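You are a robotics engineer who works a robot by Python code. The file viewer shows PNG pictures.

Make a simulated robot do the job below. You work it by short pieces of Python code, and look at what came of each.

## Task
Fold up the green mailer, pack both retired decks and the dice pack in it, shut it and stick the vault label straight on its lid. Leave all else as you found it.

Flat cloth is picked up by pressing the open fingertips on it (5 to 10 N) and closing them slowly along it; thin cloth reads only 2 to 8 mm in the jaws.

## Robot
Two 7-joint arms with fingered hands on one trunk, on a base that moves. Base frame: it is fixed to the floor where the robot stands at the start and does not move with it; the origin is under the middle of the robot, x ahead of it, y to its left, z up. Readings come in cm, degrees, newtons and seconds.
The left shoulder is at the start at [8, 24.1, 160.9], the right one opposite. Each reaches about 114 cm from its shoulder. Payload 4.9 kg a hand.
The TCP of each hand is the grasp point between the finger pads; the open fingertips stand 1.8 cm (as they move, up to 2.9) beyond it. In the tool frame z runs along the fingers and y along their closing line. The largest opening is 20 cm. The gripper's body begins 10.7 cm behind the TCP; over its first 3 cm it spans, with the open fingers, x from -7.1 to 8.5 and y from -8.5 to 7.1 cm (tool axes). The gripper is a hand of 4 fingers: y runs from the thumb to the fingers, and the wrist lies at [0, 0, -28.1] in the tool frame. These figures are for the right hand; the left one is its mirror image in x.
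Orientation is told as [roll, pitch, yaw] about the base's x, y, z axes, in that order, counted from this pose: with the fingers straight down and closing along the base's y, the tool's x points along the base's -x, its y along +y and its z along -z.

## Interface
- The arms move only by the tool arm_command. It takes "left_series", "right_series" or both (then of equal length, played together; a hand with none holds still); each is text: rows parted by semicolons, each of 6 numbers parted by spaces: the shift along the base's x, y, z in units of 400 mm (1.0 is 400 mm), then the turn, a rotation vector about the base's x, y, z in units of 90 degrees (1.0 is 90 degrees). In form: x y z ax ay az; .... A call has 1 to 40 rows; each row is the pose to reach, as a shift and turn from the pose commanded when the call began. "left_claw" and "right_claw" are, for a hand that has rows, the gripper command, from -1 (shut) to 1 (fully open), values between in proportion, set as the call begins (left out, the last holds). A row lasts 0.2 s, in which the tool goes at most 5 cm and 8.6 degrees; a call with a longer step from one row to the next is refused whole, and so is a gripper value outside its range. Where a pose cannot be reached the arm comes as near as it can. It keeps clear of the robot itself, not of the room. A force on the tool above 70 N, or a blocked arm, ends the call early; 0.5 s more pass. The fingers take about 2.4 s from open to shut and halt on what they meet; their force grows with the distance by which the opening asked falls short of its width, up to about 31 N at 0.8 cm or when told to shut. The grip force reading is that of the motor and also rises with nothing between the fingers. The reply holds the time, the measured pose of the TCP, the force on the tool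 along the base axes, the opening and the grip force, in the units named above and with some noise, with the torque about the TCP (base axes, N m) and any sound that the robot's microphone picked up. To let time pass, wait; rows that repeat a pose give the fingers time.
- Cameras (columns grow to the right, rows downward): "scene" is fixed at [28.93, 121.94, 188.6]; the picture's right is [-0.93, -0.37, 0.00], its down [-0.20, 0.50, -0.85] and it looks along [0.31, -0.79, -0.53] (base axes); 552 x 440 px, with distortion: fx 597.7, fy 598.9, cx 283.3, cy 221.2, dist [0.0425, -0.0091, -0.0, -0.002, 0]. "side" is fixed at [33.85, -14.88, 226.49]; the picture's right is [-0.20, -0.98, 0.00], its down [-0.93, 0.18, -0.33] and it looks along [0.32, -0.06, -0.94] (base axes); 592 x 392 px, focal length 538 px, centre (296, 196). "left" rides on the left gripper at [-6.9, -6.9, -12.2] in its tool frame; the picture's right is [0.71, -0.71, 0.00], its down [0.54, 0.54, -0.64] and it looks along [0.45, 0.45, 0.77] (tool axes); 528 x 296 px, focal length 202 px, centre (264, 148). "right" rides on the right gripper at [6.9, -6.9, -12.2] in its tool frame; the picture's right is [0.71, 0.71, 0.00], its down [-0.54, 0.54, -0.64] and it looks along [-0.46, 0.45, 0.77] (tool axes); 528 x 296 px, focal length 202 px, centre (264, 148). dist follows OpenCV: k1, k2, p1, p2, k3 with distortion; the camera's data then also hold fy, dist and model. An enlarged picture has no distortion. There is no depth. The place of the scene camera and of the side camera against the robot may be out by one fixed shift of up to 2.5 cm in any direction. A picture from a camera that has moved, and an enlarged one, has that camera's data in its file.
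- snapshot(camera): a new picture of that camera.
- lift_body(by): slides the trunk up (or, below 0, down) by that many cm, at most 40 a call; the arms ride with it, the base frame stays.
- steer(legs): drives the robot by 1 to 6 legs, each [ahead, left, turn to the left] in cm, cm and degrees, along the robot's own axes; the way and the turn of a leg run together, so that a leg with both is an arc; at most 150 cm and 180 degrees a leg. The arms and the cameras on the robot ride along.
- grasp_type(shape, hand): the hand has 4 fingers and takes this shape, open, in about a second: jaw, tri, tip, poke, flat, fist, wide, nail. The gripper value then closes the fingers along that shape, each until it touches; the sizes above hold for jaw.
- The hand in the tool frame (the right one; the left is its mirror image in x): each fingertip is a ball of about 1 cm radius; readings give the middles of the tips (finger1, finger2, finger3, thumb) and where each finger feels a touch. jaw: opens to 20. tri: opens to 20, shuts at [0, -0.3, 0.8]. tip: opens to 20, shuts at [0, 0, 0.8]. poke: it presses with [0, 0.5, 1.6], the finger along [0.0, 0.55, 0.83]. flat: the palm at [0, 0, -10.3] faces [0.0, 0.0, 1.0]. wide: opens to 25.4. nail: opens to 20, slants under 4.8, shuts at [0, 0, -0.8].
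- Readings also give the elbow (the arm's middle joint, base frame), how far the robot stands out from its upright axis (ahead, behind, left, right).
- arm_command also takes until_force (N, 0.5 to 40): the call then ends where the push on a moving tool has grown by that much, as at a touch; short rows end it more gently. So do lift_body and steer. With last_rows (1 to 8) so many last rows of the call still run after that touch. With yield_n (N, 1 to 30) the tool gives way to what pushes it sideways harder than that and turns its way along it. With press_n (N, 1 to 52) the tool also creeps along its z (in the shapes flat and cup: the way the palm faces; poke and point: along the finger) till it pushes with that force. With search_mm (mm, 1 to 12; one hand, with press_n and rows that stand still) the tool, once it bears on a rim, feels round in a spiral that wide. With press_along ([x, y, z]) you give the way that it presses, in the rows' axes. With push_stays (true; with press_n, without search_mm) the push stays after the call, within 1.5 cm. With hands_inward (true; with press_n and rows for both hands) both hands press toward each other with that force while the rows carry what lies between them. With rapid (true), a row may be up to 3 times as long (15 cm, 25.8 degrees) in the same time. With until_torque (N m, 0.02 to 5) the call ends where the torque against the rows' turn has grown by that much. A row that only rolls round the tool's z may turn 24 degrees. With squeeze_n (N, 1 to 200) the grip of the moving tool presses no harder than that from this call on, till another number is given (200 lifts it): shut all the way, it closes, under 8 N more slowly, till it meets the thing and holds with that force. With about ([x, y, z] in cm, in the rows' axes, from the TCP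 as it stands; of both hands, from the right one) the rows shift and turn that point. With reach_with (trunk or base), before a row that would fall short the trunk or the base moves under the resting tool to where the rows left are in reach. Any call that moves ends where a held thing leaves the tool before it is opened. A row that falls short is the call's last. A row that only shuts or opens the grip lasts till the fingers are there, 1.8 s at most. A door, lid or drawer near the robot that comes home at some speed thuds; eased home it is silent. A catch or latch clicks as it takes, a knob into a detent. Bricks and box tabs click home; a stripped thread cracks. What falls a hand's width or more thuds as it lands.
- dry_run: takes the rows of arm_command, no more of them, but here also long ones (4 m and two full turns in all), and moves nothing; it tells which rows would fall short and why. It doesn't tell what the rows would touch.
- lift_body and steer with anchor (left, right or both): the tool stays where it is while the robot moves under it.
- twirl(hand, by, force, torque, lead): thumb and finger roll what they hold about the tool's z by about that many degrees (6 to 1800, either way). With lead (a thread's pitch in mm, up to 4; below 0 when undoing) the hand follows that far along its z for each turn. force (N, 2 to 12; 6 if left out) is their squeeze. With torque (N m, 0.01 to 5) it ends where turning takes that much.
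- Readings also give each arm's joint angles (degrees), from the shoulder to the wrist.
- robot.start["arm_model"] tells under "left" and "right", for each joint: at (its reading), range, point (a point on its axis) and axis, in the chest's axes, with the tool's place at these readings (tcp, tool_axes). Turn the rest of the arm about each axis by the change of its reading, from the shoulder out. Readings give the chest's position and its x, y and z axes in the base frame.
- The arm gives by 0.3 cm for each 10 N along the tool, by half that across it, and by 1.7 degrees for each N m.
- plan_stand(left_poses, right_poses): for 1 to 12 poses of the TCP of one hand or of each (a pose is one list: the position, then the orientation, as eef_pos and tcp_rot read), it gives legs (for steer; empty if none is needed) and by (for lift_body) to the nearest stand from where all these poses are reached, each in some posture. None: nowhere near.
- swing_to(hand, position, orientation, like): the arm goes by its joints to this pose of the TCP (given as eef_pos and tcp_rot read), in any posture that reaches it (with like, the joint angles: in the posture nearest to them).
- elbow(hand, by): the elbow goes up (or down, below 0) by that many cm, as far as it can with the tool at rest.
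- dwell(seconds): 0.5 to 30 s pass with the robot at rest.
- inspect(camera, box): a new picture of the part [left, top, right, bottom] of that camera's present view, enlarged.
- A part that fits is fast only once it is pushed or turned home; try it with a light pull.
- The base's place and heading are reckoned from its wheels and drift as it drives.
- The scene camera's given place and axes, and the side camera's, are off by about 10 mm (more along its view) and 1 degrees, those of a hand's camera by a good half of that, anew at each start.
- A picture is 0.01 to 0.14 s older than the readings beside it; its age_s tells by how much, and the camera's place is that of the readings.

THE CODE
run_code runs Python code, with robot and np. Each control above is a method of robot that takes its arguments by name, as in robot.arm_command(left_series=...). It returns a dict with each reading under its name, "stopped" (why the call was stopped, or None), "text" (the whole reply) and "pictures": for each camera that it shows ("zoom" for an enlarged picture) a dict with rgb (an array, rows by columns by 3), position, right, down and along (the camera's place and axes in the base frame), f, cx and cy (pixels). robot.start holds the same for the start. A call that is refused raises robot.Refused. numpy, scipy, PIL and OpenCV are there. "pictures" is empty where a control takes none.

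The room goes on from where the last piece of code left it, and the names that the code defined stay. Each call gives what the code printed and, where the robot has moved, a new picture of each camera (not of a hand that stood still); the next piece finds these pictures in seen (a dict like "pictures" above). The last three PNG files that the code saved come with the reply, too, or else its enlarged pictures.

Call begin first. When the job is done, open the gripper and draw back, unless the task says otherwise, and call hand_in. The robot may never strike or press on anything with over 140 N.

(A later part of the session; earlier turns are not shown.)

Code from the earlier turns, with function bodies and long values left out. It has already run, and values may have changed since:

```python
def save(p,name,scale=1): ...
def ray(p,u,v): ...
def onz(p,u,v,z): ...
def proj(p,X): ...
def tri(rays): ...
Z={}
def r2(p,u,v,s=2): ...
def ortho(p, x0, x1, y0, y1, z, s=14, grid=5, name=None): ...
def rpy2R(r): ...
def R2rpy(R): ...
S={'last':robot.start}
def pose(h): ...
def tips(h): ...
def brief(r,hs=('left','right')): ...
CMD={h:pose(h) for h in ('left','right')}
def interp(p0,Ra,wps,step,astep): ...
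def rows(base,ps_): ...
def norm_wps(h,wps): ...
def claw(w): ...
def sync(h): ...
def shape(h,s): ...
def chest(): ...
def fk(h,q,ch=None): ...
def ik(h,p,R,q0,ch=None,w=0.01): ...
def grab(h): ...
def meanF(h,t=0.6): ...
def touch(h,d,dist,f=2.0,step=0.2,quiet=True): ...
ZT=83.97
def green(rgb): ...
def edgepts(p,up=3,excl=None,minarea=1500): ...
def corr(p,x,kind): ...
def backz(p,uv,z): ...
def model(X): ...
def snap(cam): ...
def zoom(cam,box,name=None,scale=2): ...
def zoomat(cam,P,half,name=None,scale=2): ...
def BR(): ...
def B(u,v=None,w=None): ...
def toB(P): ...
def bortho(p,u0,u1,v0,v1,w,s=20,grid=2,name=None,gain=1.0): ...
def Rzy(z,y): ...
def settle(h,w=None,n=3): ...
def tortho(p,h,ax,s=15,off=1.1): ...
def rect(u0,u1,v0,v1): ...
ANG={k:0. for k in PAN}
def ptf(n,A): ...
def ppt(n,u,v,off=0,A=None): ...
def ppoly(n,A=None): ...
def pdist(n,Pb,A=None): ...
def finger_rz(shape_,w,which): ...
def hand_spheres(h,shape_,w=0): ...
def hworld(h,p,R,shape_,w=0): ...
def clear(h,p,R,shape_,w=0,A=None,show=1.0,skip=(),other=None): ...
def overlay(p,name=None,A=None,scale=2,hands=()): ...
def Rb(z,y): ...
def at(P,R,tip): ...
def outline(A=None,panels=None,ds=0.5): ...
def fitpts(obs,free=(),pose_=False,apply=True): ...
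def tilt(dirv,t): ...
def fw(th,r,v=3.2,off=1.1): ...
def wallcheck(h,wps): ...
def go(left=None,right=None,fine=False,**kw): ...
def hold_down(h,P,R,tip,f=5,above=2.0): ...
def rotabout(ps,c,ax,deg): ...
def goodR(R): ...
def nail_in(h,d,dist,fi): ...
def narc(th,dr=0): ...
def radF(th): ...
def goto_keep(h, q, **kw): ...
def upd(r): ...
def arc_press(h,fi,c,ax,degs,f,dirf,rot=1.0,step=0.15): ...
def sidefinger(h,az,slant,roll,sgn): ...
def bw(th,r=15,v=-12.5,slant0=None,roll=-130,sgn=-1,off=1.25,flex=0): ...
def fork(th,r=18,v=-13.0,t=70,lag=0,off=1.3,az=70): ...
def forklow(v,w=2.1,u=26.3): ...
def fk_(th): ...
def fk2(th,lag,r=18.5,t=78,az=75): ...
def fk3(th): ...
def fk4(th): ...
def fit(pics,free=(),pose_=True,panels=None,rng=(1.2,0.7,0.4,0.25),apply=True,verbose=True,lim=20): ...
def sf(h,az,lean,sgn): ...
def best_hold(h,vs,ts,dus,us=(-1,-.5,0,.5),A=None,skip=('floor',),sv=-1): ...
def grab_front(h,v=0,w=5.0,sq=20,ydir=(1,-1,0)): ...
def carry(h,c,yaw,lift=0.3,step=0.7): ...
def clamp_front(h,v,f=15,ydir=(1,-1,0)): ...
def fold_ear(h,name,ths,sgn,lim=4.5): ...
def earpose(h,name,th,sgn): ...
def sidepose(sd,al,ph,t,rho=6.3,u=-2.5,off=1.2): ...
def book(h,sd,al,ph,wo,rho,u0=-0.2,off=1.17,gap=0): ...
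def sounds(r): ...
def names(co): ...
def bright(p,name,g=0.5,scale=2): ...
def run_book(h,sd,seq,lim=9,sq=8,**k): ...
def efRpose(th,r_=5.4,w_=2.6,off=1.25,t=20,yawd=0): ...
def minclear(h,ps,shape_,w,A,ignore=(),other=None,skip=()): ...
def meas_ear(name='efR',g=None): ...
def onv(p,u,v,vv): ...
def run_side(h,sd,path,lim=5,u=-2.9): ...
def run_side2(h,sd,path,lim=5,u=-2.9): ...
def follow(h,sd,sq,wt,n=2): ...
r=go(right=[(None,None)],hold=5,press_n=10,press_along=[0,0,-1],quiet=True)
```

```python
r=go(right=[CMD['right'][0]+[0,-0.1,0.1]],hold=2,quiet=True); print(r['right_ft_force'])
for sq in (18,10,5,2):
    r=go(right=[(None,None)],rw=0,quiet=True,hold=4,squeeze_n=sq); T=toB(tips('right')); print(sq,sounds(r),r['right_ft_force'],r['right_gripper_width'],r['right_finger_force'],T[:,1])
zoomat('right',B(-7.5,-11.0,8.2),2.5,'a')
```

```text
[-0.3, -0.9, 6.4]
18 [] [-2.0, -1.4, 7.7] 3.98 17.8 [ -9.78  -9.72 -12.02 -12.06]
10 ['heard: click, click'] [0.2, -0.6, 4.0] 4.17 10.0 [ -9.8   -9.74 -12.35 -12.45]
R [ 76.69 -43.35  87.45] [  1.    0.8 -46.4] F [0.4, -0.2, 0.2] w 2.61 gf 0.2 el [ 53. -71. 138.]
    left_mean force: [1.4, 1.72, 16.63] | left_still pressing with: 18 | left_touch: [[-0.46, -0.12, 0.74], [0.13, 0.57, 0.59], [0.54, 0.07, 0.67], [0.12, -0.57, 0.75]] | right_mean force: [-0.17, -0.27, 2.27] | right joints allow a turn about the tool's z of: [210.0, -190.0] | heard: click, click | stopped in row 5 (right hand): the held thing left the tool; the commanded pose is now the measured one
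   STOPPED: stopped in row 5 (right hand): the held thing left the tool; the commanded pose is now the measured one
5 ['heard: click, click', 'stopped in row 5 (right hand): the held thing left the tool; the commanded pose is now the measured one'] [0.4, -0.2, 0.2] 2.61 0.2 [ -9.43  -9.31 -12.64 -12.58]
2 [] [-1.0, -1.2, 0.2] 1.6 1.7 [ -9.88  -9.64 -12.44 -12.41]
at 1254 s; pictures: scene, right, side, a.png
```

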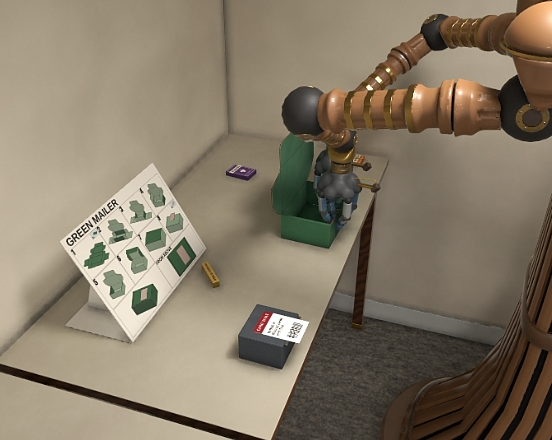

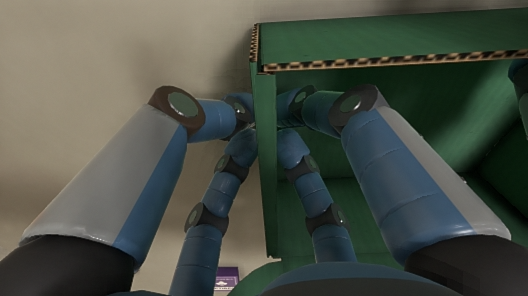

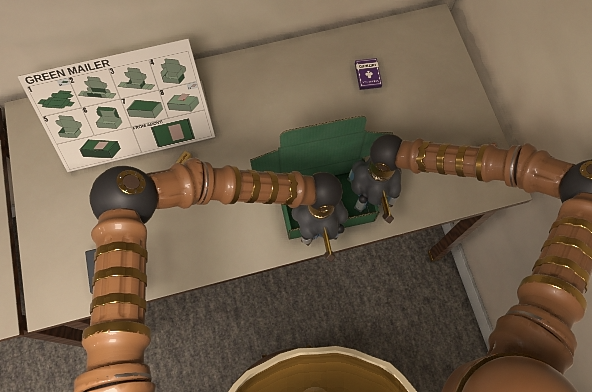

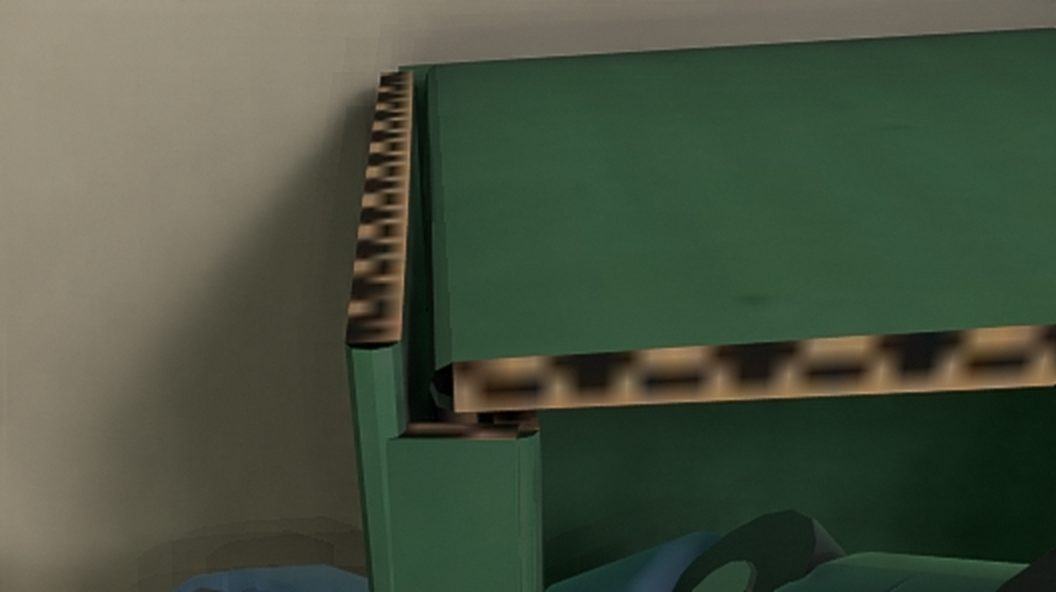

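```python
r=go(right=[(None,None)],rw=6.0,quiet=True,hold=4,squeeze_n=20); print(sounds(r)); r=settle('right',6.0); print(sounds(r),r.get('right_touch'),meanF('right',0.6))
ANG.update(sideR=90,spR=90,inR=90,efR=90,ebR=90)
p_=toB(CMD['right'][0])
r=go(right=[B(p_[0]-0.5,p_[1],14)],step=1.2,until_force=6,quiet=True); print(sounds(r),r.get('stopped'))
r=go(right=[B(-7,-24,20)],quiet=True)
sync('left'); r=go(left=[(None,None)],lw=5,hold=4,quiet=True); r=settle('left',5); sync('left'); print(sounds(r))
p_=toB(CMD['left'][0])
r=go(left=[B(p_[0],p_[1],14),B(-8,22,20)],until_force=6,step=1.5,quiet=True); assert not r.get('stopped')
ps=[snap('left'),snap('right'),zoomat('scene',B(0,0,8),22),zoomat('side',B(3,0,8),22)]
fit(ps,free=['front','back','lid','tuck'])
bright(ps[2],'a',0.6); bright(ps[3],'b',0.6)
```

```text
[]
[] None [ 0.2  -0.18 -0.04]
[] None
[]
fit c [ 77.66 -32.  ] yaw 1.16 {'front': 89.6, 'back': 87.3, 'lid': 0.7, 'tuck': -2.7} n 1697 med 0.115 {'sideL': 147, 'inR': 76, 'spR': 75, 'lid': 24, 'tuck': 29, 'flapR': 70, 'flapL': 119, 'spL': 22, 'sideR': 149, 'efR': 41, 'ebL': 66, 'ebR': 38, 'efL': 58, 'back': 67, 'front': 399, 'floor': 266, 'inL': 51}
at 1279 s; pictures: scene, right, left, side, a.png, b.png
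```

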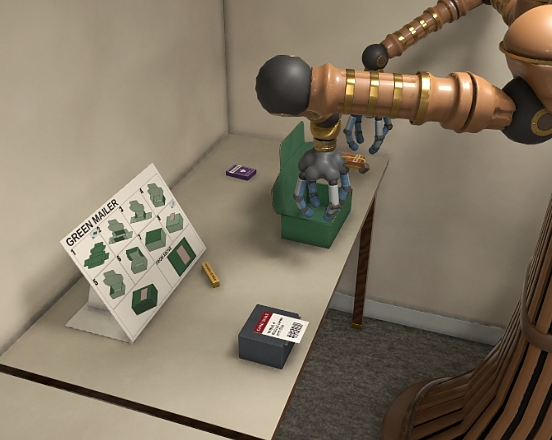

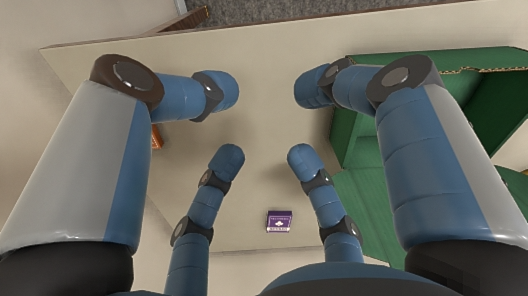

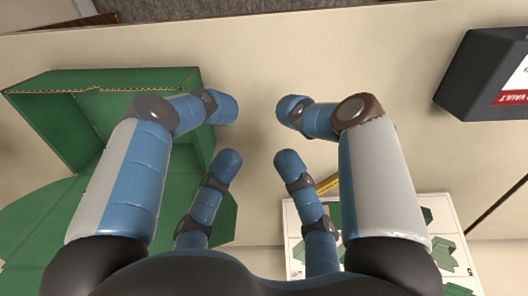

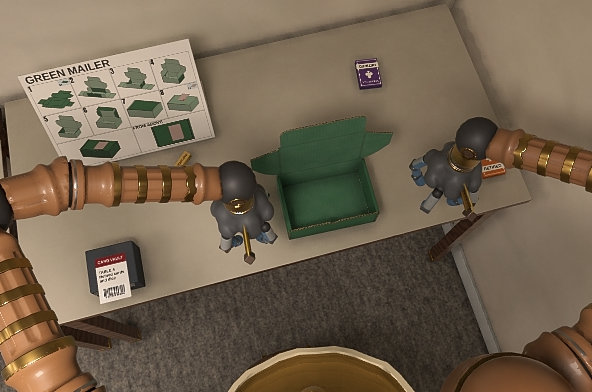

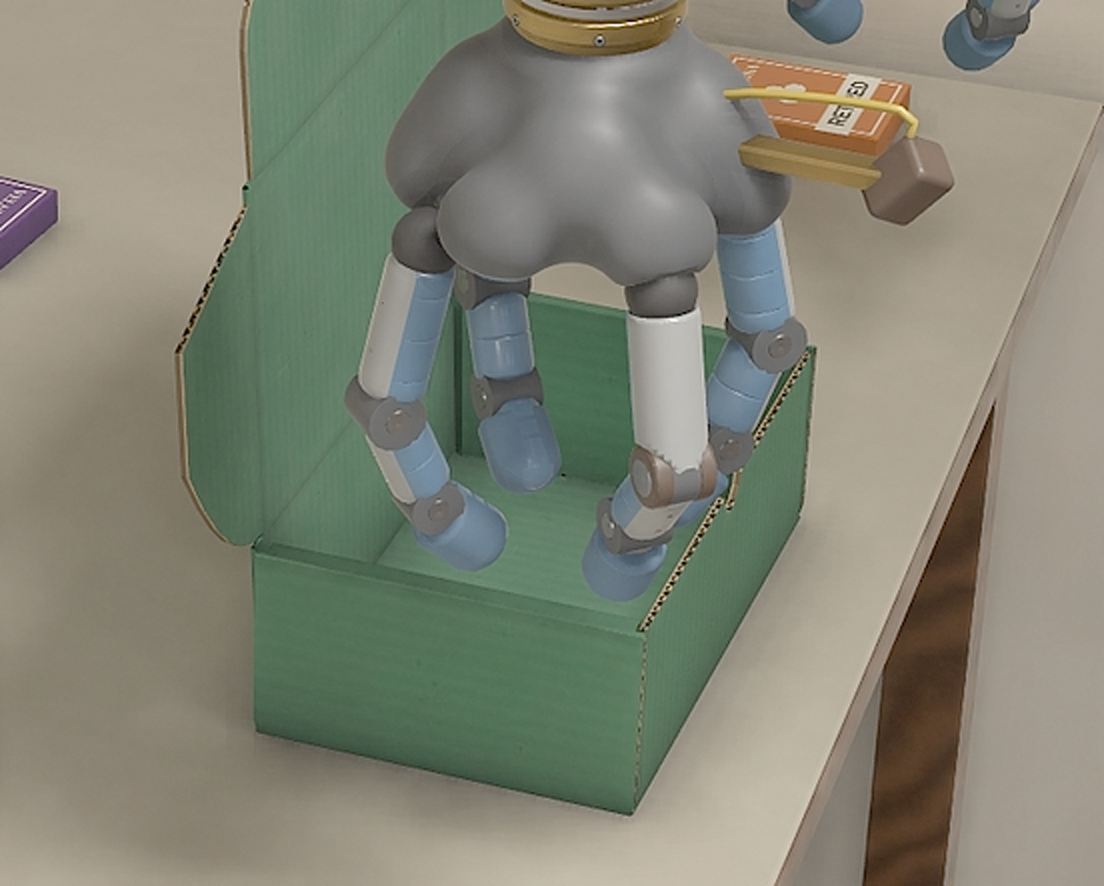

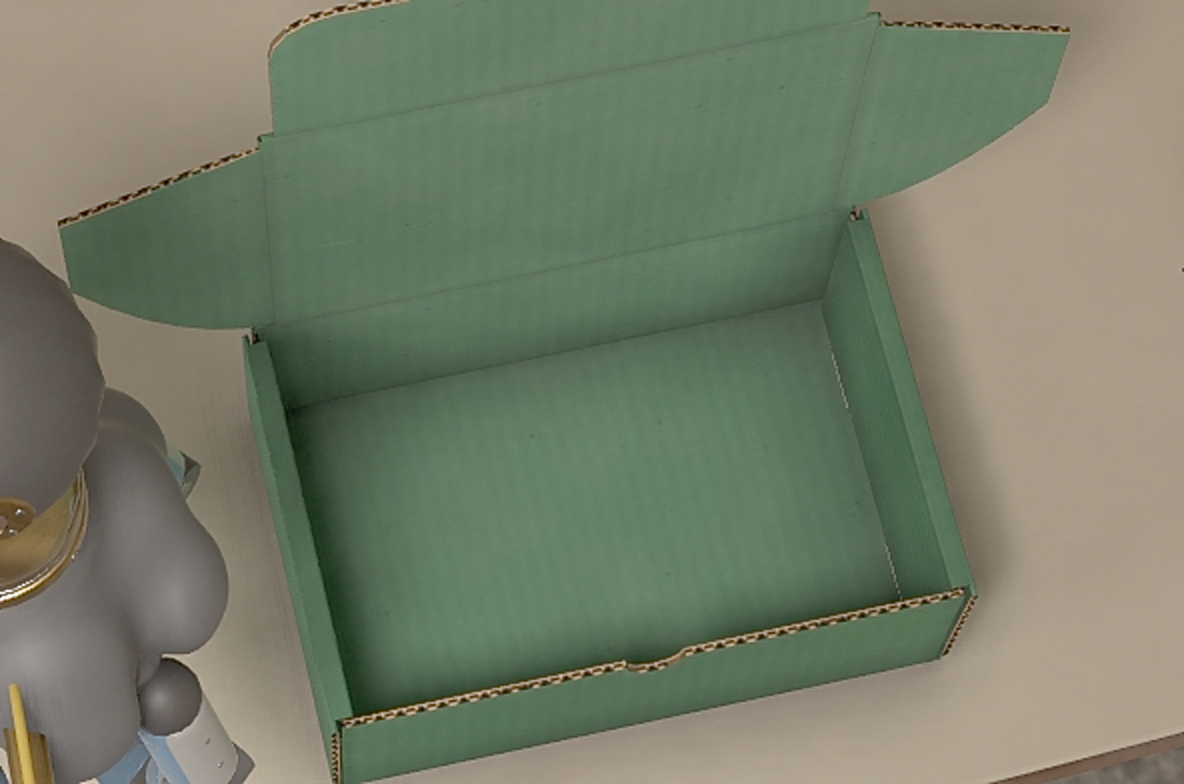

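```python
r=go(right=[(np.array([72,-62,104.]),rpy2R([0,0,-45]))],quiet=True,rw=14); settle('right',14)
print(S['last']['right_elbow'])
zoomat('side',[82,-80.5,ZT+2],9,'a'); zoomat('right',[82,-80.5,ZT+2],10,'b'); zoomat('scene',[82,-80.5,ZT+2],9,'c')
```

```text
[39.21, -80.17, 151.18]
at 1281 s; pictures: scene, right, side, a.png, b.png, c.png
```

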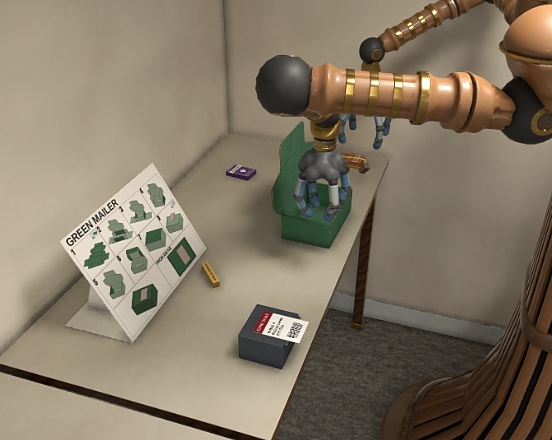

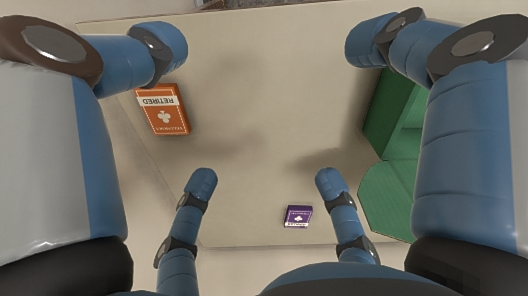

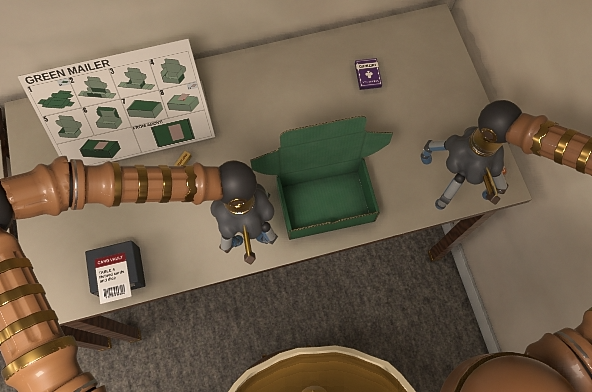

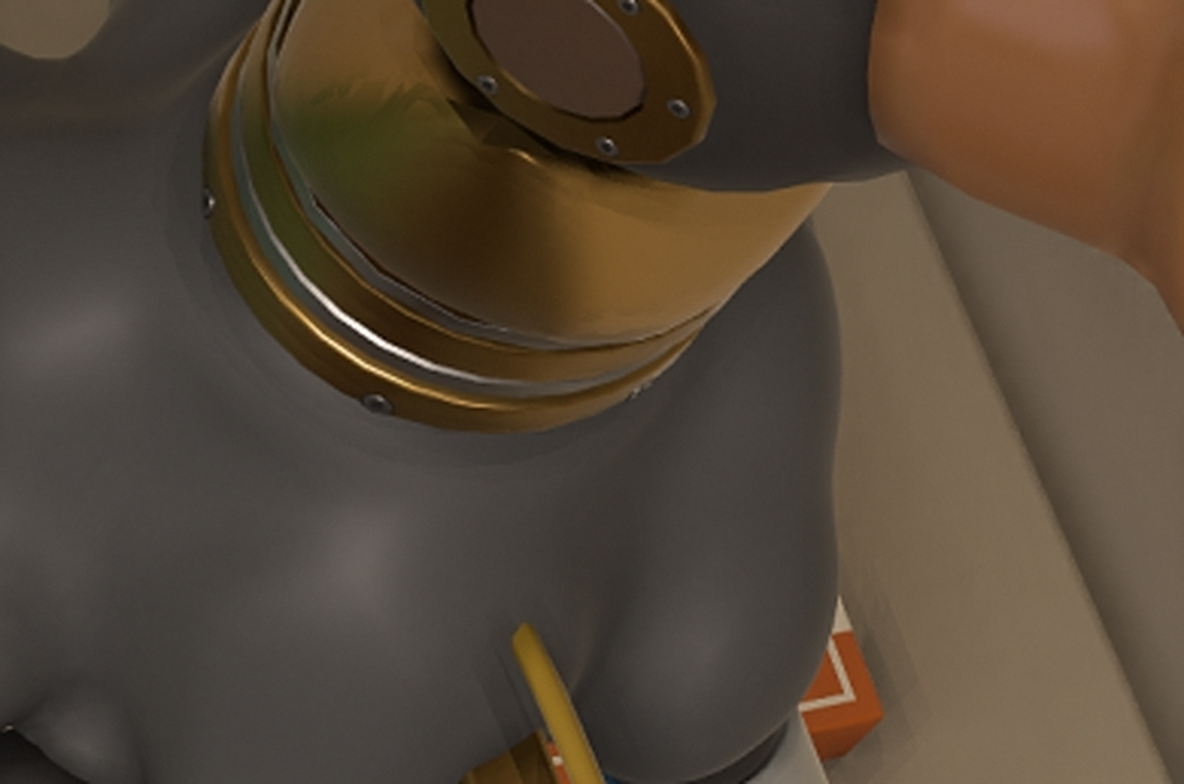

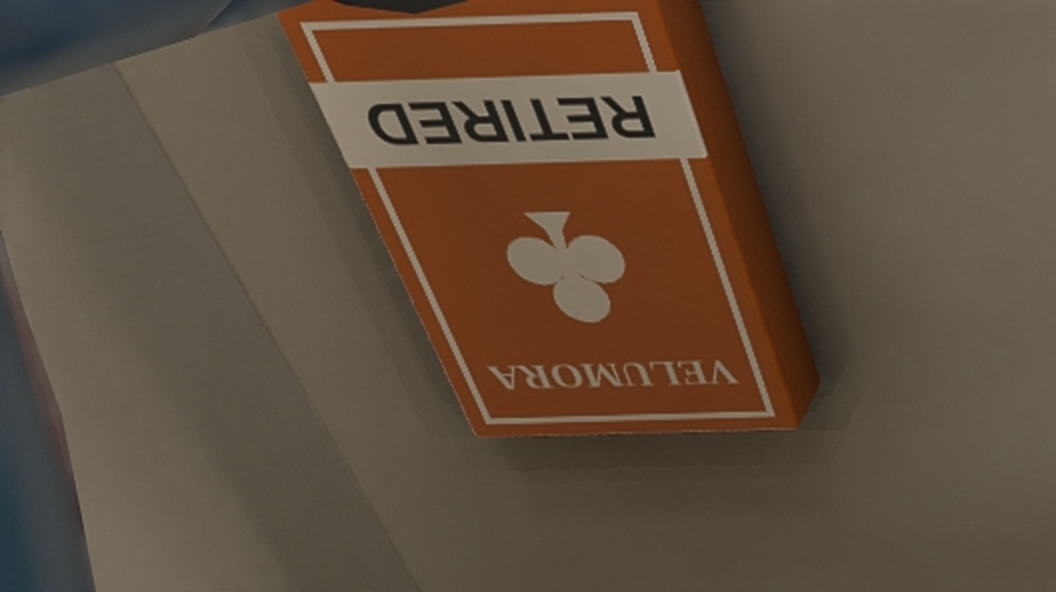

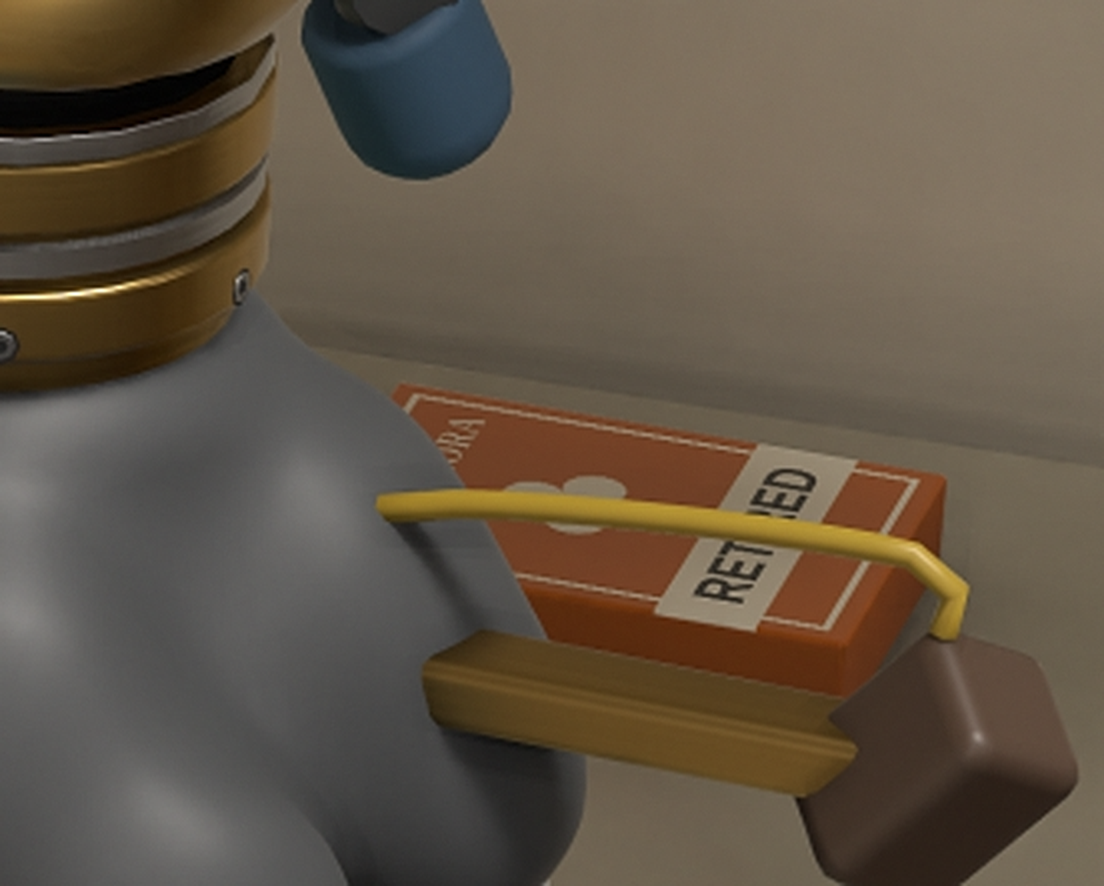

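```python
def oz(p,u,v,z): 
    o,d=r2(p,u,v); return o+d*(z-o[2])/d[2]
bot=oz(Z['b'],820,384,ZT); print('bot',bot)
for hh in (1.6,1.8,2.0,2.2): print(hh,oz(Z['b'],797,429,ZT+hh),oz(Z['b'],476,435,ZT+hh),oz(Z['b'],278,15,ZT+hh))
print(tri([r2(Z['b'],476,435),r2(Z['c'],400,384)]))
for hh in (1.9,): print([oz(Z['c'],u,v,ZT+hh) for u,v in [(400,384),(946,477),(845,648)]])
print(S['last']['right_joint angles'],S['last']['chest position'])
r=upd(robot.elbow(hand='right',by=-18)); print(r['right_elbow'],r['right_joint angles'],sounds(r)); sync('right')
```

```text
bot [ 85.42 -76.46  83.97]
1.6 [ 85.4  -76.47  85.57] [ 85.52 -83.05  85.57] [ 76.52 -83.23  85.57]
1.8 [ 85.26 -76.38  85.77] [ 85.37 -82.92  85.77] [ 76.43 -83.1   85.77]
2.0 [ 85.11 -76.29  85.97] [ 85.22 -82.78  85.97] [ 76.34 -82.96  85.97]
2.2 [ 84.96 -76.19  86.17] [ 85.08 -82.64  86.17] [ 76.25 -82.82  86.17]
(array([ 85.54, -83.09,  85.49]), [0.03007982344892827, 0.030079823448915948])
[array([ 85.29, -82.29,  85.87]), array([ 76.17, -82.52,  85.87]), array([ 75.98, -75.96,  85.87])]
[74.6, 98.1, -115.6, 111.9, 87.9, -63.2, -9.0] [16.55, -14.18, 146.59]
[34.09, -79.79, 133.19] [81.7, 73.2, -95.9, 111.9, 72.0, -90.8, -14.0] []
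at 1282 s; pictures: scene, side
```

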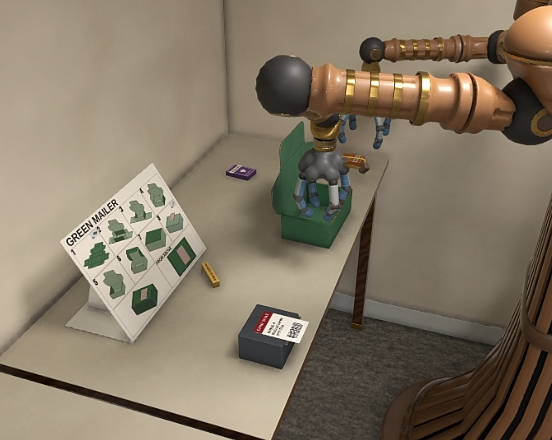

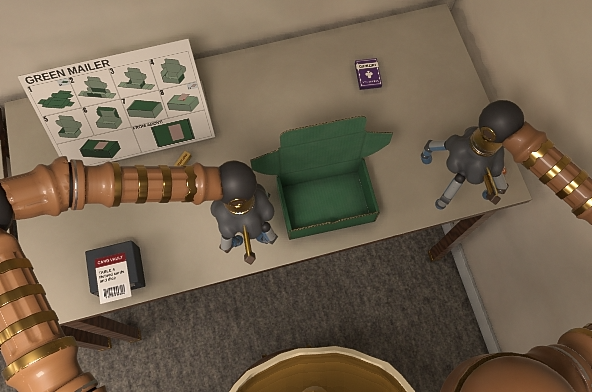

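```python
ANG.update(front=89.8,back=87.3,lid=0.7,tuck=0)
for u_ in (-0.5,0,0.5,1.0):
  for v_ in (0,-2,-3,-3.6):
    print(u_,v_,clear('right',B(u_,v_,2.3),tilt([1,1,0],0),'jaw',10.8,show=0.8,skip=('floor','efR','ebR','efL','ebL','sideR','sideL'))[:4])
DK=np.array([80.85,-79.85]); Rg=rpy2R([0,0,-45+1.1])
r=go(right=[(np.array([78,-72,100.]),Rg)],quiet=True); print(r['right_elbow'])
r=go(right=[(np.r_[DK,93],Rg)],rw=12.5,quiet=True,fine=True); print(r['right_elbow']); settle('right',12.5)
p=snap('right'); Z['a']=p; save(p,'a.png',2)
im=ortho(p,73,89,-88,-72,ZT+1.6,s=40,grid=2,name='b')
print(tips('right'))
```

```text
-0.5 0 [(-0.6, 'front', 'f0.1'), (-0.6, 'front', 'f3.1'), (0.4, 'table', 'f0.tip'), (0.8, 'back', 'f1.1')]
-0.5 -2 [(-0.6, 'front', 'f0.1'), (-0.6, 'front', 'f3.1'), (0.4, 'table', 'f0.tip'), (0.8, 'back', 'f1.1')]
-0.5 -3 [(-0.6, 'front', 'f0.1'), (-0.6, 'front', 'f3.1'), (0.4, 'table', 'f0.tip'), (0.5, 'inR', 'f2.1')]
-0.5 -3.6 [(-0.6, 'front', 'f0.1'), (-0.6, 'front', 'f3.1'), (-0.1, 'inR', 'f2.1'), (-0.1, 'inR', 'f3.1')]
0 0 [(-0.1, 'front', 'f0.1'), (-0.1, 'front', 'f3.1'), (0.3, 'back', 'f1.1'), (0.3, 'back', 'f2.1')]
0 -2 [(-0.1, 'front', 'f0.1'), (-0.1, 'front', 'f3.1'), (0.3, 'back', 'f1.1'), (0.3, 'back', 'f2.1')]
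0 -3 [(-0.1, 'front', 'f0.1'), (-0.1, 'front', 'f3.1'), (0.3, 'back', 'f1.1'), (0.3, 'back', 'f2.1')]
0 -3.6 [(-0.1, 'front', 'f0.1'), (-0.1, 'front', 'f3.1'), (-0.1, 'inR', 'f2.1'), (-0.1, 'inR', 'f3.1')]
0.5 0 [(-0.2, 'back', 'f1.1'), (-0.2, 'back', 'f2.1'), (-0.0, 'lid', 'f1.1'), (-0.0, 'lid', 'f2.1')]
0.5 -2 [(-0.2, 'back', 'f1.1'), (-0.2, 'back', 'f2.1'), (-0.0, 'lid', 'f1.1'), (-0.0, 'lid', 'f2.1')]
0.5 -3 [(-0.2, 'back', 'f1.1'), (-0.2, 'back', 'f2.1'), (-0.0, 'lid', 'f1.1'), (-0.0, 'lid', 'f2.1')]
0.5 -3.6 [(-0.2, 'back', 'f1.1'), (-0.2, 'back', 'f2.1'), (-0.1, 'inR', 'f2.1'), (-0.1, 'inR', 'f3.1')]
1.0 0 [(-0.7, 'back', 'f1.1'), (-0.7, 'back', 'f2.1'), (-0.4, 'lid', 'f1.1'), (-0.4, 'lid', 'f2.1')]
1.0 -2 [(-0.7, 'back', 'f1.1'), (-0.7, 'back', 'f2.1'), (-0.4, 'lid', 'f1.1'), (-0.4, 'lid', 'f2.1')]
1.0 -3 [(-0.7, 'back', 'f1.1'), (-0.7, 'back', 'f2.1'), (-0.4, 'lid', 'f1.1'), (-0.4, 'lid', 'f2.1')]
1.0 -3.6 [(-0.7, 'back', 'f1.1'), (-0.7, 'back', 'f2.1'), (-0.4, 'lid', 'f1.1'), (-0.4, 'lid', 'f2.1')]
[37.19, -78.76, 133.14]
[40.29, -76.58, 130.93]
[[ 75.7  -74.91  92.13]
 [ 85.79 -74.62  92.15]
 [ 85.98 -84.8   92.05]
 [ 75.86 -85.12  92.13]]
at 1289 s; pictures: scene, right, side, a.png, b.png
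```

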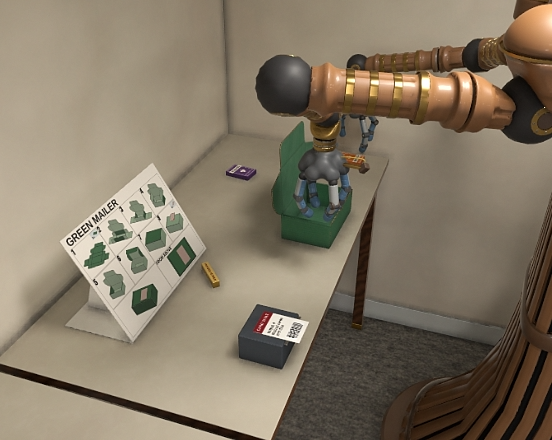

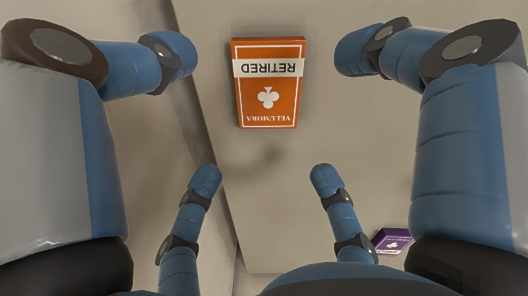

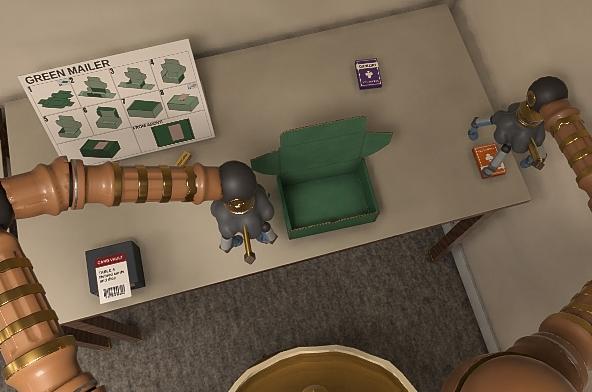

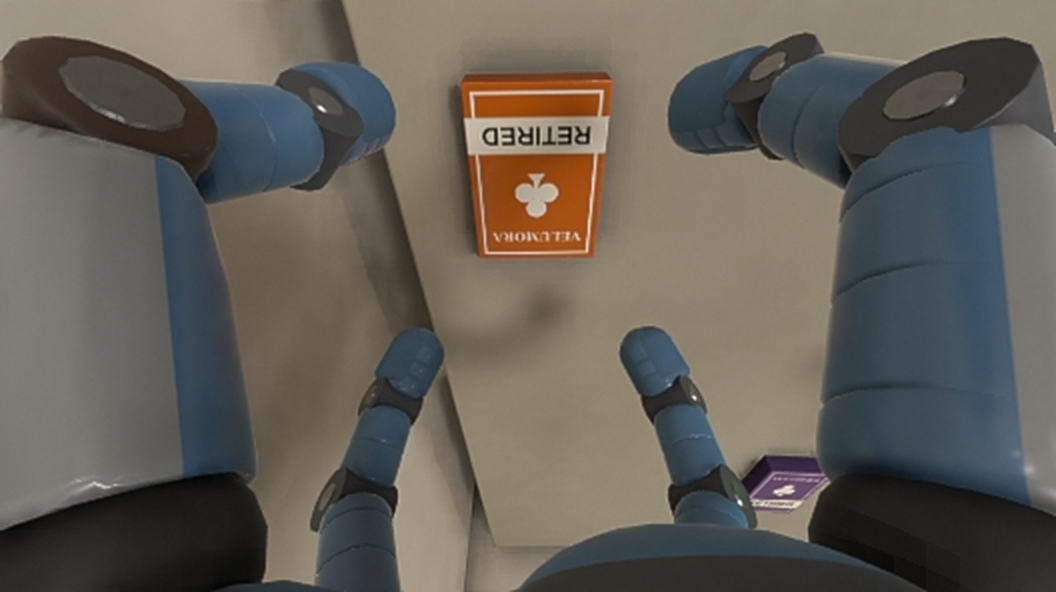

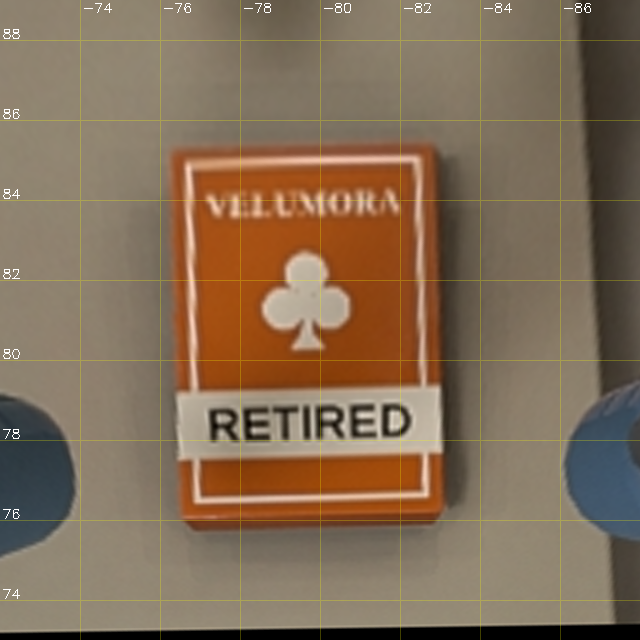

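```python
DK=np.array([80.72,-79.68]); Rg=rpy2R([0,0,-45+1.3])
r=go(right=[(np.r_[DK,88.5],Rg)],rw=12,quiet=True,fine=True)
r=go(right=[(np.r_[DK,ZT+2.1],Rg)],step=0.6,until_force=4,quiet=True,fine=True); print(r.get('stopped'),r['right_ft_force'],r['right_elbow']); assert not r.get('stopped')
print(tips('right'))
r=go(right=[(None,None)],rw=0,squeeze_n=10,hold=5,quiet=True); r=settle('right',0); print(r['right_gripper_width'],r['right_finger_force'],r.get('right_touch'),r['right_ft_force']); print(tips('right'))
r=go(right=[np.r_[DK,ZT+5]],step=0.8,quiet=True,hold=2); print(sounds(r),meanF('right',1.0))
p=snap('right'); ortho(p,73,89,-88,-72,ZT+1.6+2.9,s=40,grid=2,name='b')
```

```text
None [-0.5, 0.6, 1.0] [40.92, -74.36, 127.21]
[[ 75.71 -74.95  85.33]
 [ 85.48 -74.69  85.38]
 [ 85.69 -84.51  85.27]
 [ 75.91 -84.69  85.26]]
9.29 10.3 [[4.96, -0.36, 0.66], [-0.3, 4.99, 0.62], [-4.86, 0.39, 0.77], [0.49, -5.04, 0.87]] [0.4, 0.4, -0.9]
[[ 76.96 -75.74  85.22]
 [ 84.47 -75.61  85.17]
 [ 84.61 -83.6   85.17]
 [ 76.96 -83.72  85.15]]
[] [ 0.18  0.03 -0.96]
at 1298 s; pictures: scene, right, side, b.png
```

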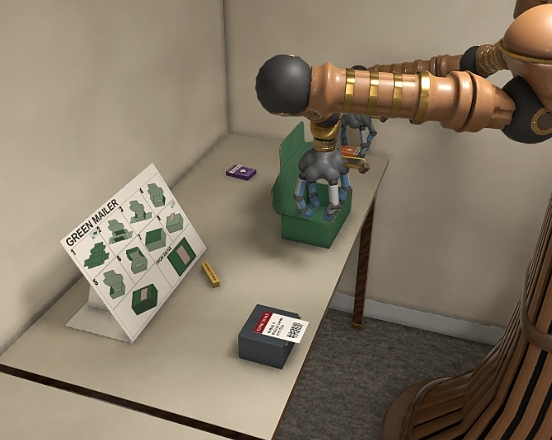

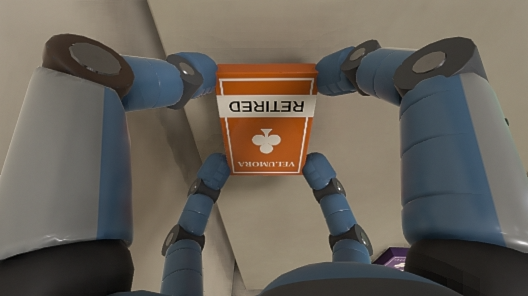

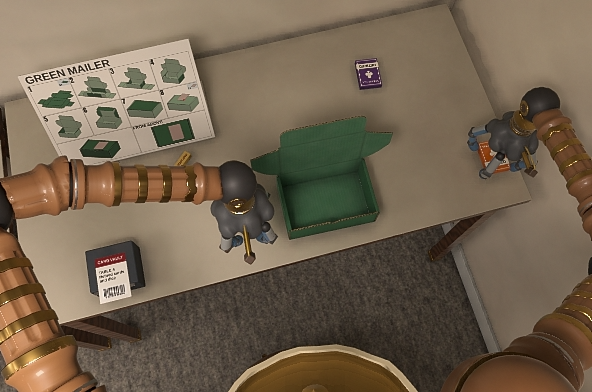

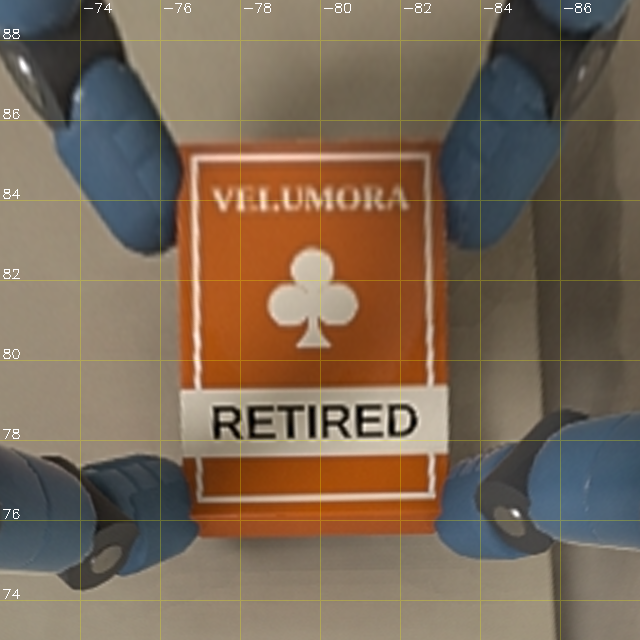

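```python
Rbx=tilt([1,1,0],0)
r=go(right=[np.r_[DK+[-1,2],ZT+14],(B(-2,-25,15),Rbx),B(-1.5,-2.6,15)],step=2.0,quiet=True,until_force=8); print(sounds(r)); assert not r.get('stopped')
r=go(right=[B(0,-2.6,13.5)],quiet=True,fine=True)
ps=[snap('right')]
fit(ps,free=[],apply=False); fit([snap('left')],free=[],apply=False)
overlay(ps[0],'a',hands=['right'])
```

```text
[]
fit c [ 77.45 -31.95] yaw 1.50 {} n 120 med 0.111 {'inR': 2, 'spR': 21, 'lid': 3, 'flapR': 23, 'flapL': 4, 'spL': 11, 'sideR': 21, 'ebL': 3, 'ebR': 6, 'efL': 2, 'back': 3, 'efR': 1, 'sideL': 14, 'inL': 6}
fit c [ 77.79 -32.06] yaw 1.41 {} n 404 med 0.126 {'sideL': 35, 'inR': 12, 'spR': 7, 'lid': 11, 'flapR': 1, 'flapL': 25, 'spL': 1, 'sideR': 24, 'efR': 24, 'ebL': 22, 'efL': 18, 'back': 13, 'front': 112, 'floor': 63, 'inL': 36}
at 1321 s; pictures: scene, right, side, a.png
```

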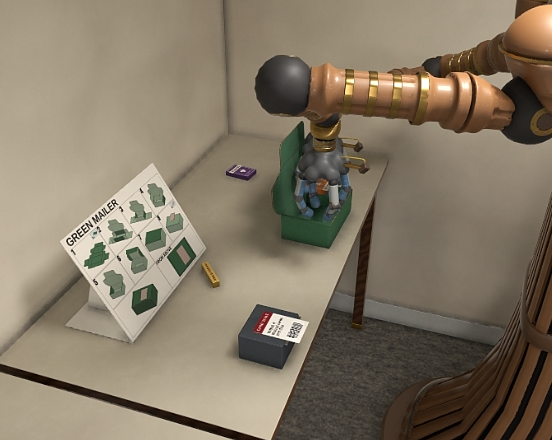

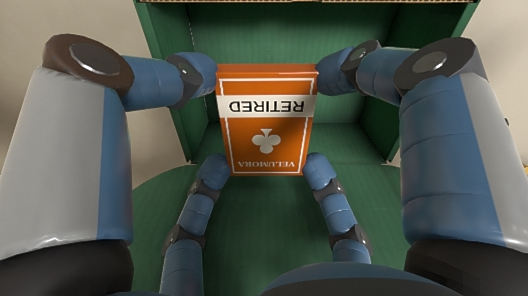

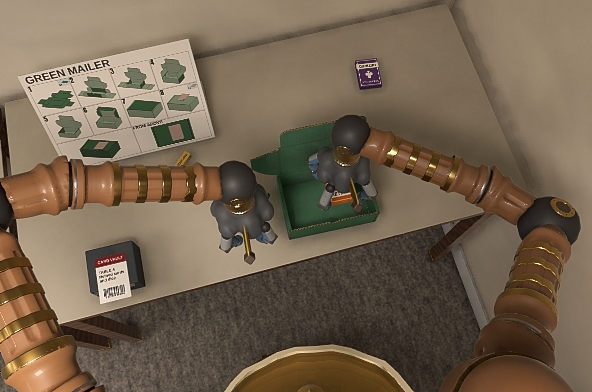

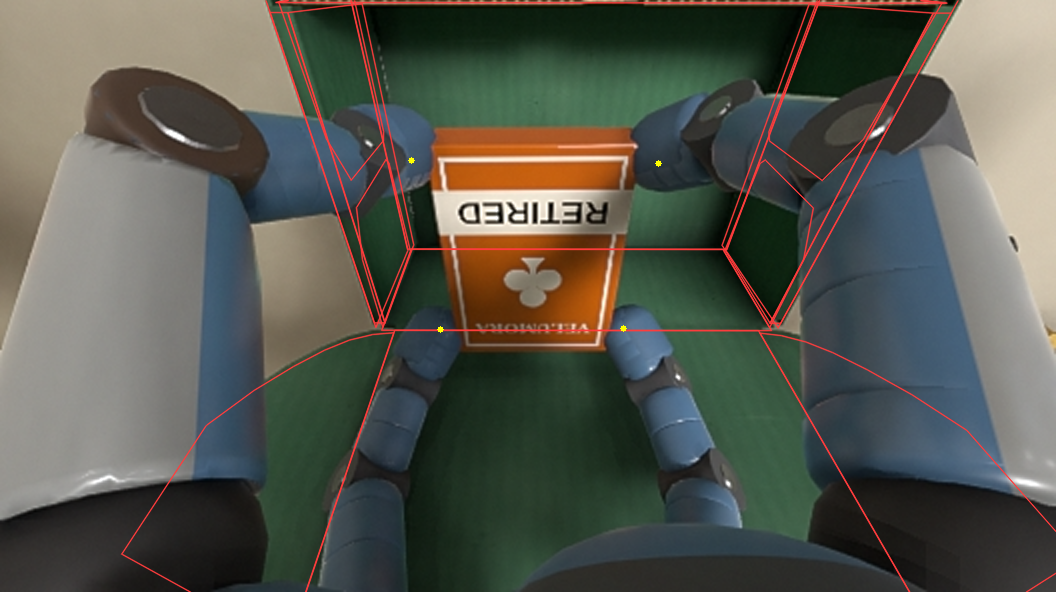

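```python
r=go(right=[B(0.05,-2.6,6)],step=1.0,until_force=3,quiet=True,fine=True); print(r.get('stopped'),r['right_ft_force']); assert not r.get('stopped')
r=go(right=[B(0.1,-2.6,2.35)],step=0.4,until_force=2.5,quiet=True,hold=1); print(r.get('stopped'),r['right_ft_force'],toB(pose('right')[0]))
print(meanF('right',0.8),toB(tips('right')))
zoomat('side',B(0,-2,4),16,'a')
```

```text
None [-1.0, 0.5, -0.4]
None [0.3, 0.1, -0.6] [ 0.22 -2.63  2.32]
[-0.21  0.08 -0.92] [[-3.58  1.4   1.61]
 [ 3.92  1.43  1.49]
 [ 3.98 -6.71  1.53]
 [-3.69 -6.58  1.57]]
at 1329 s; pictures: scene, right, side, a.png
```

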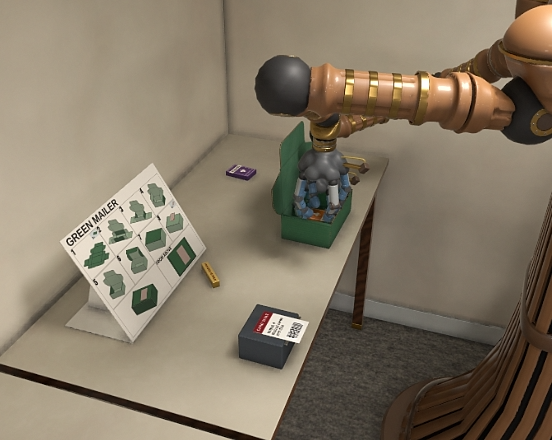

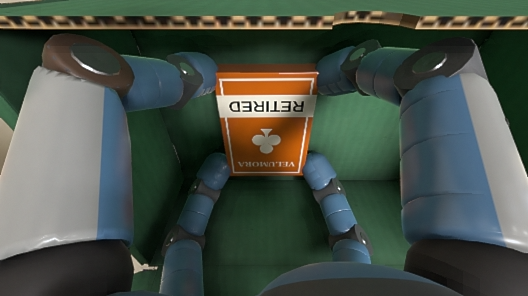

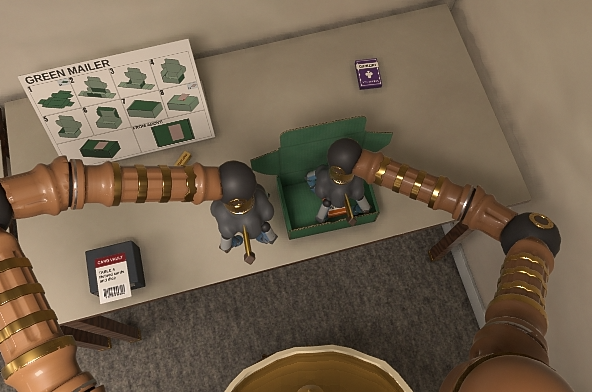

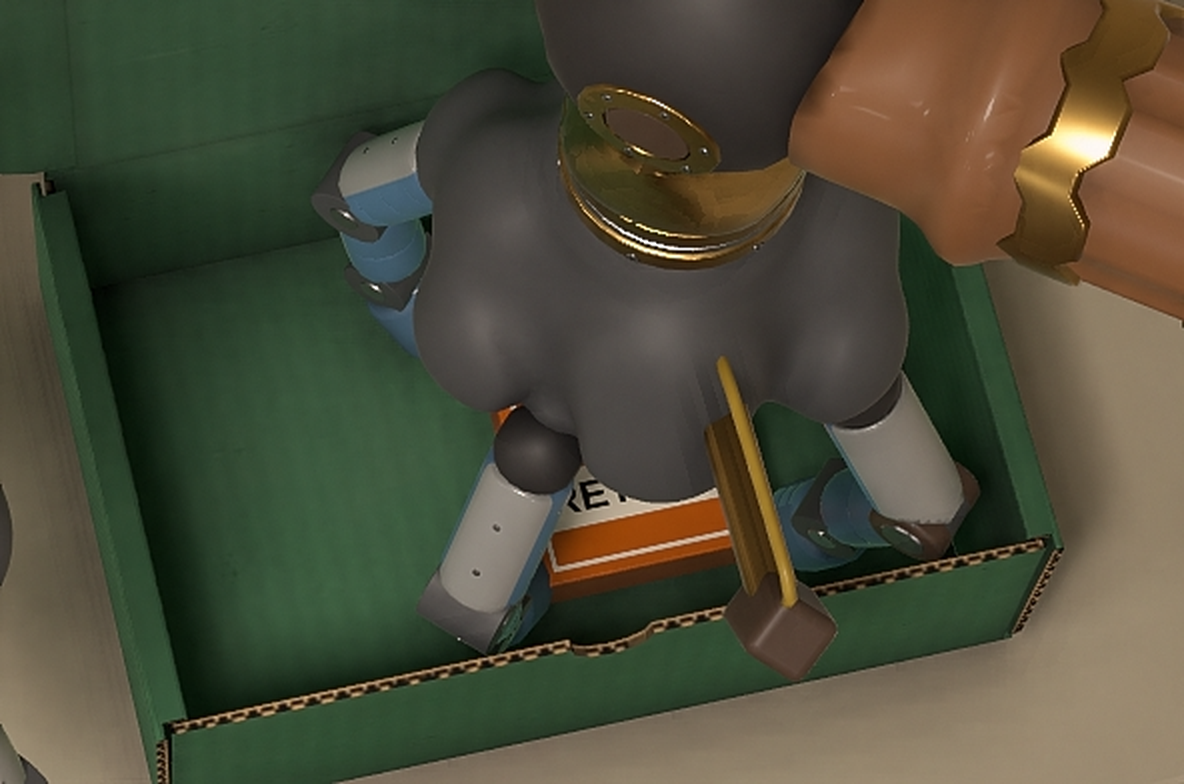

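```python
r=go(right=[B(0.15,-2.6,2.05)],step=0.15,until_force=2.0,quiet=True,hold=1); print(r.get('stopped'),r['right_ft_force'],toB(pose('right')[0]),meanF('right',0.6))
r=go(right=[(None,None)],rw=10.4,hold=4,quiet=True); print(sounds(r),r['right_gripper_width'],r.get('right_touch'),meanF('right',0.6)); print(toB(tips('right')))
r=go(right=[B(0.15,-2.6,6),B(-0.3,-2.6,13.5)],step=1.0,until_force=4,quiet=True); print(r.get('stopped'),sounds(r))
r=go(right=[B(-3,-24,17)],quiet=True)
zoomat('side',B(0,-2,4),16,'a')
DP=np.array([116,-53.5])
print(robot.plan_stand(right_poses=[[116,-53.5,86,0,0,-45],[116,-53.5,99,0,0,-45],[77.7,-34.6,99,0,0,-45],[77.7,-34.6,88,0,0,-45]]))
```

```text
R [ 77.92 -34.61  86.26] [ -0.1   0.3 -43.4] F [-0.4, 0.0, 0.5] w 9.34 gf 10.0 el [ 50. -65. 122.]
    right_touch: [[5.03, -0.27, 0.73], [-0.34, 5.03, 0.82], [-4.91, 0.28, 0.73], [0.47, -5.14, 0.79]] | right joints allow a turn about the tool's z of: [200.0, -190.0] | stopped in row 2 (right hand): the force on the tool changed by as much as was asked; the commanded pose now lies on the row's line, as far along as the tool got
   STOPPED: stopped in row 2 (right hand): the force on the tool changed by as much as was asked; the commanded pose now lies on the row's line, as far along as the tool got
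stopped in row 2 (right hand): the force on the tool changed by as much as was asked; the commanded pose now lies on the row's line, as far along as the tool got [-0.4, 0.0, 0.5] [ 0.21 -2.62  2.29] [-0.1   0.02  0.39]
[] 10.44 None [ 0.11  0.04 -0.25]
[[-4.2   1.68  1.51]
 [ 4.51  1.67  1.5 ]
 [ 4.53 -6.9   1.51]
 [-4.   -6.95  1.59]]
None []
{'stopped': None, 'text': 'legs: [[30.0, -7.5, 0.0]]\nby: 0.0', 'legs': [[30.0, -7.5, 0.0]], 'by': 0.0, 'pictures': {}}
at 1341 s; pictures: scene, right, side, a.png
```

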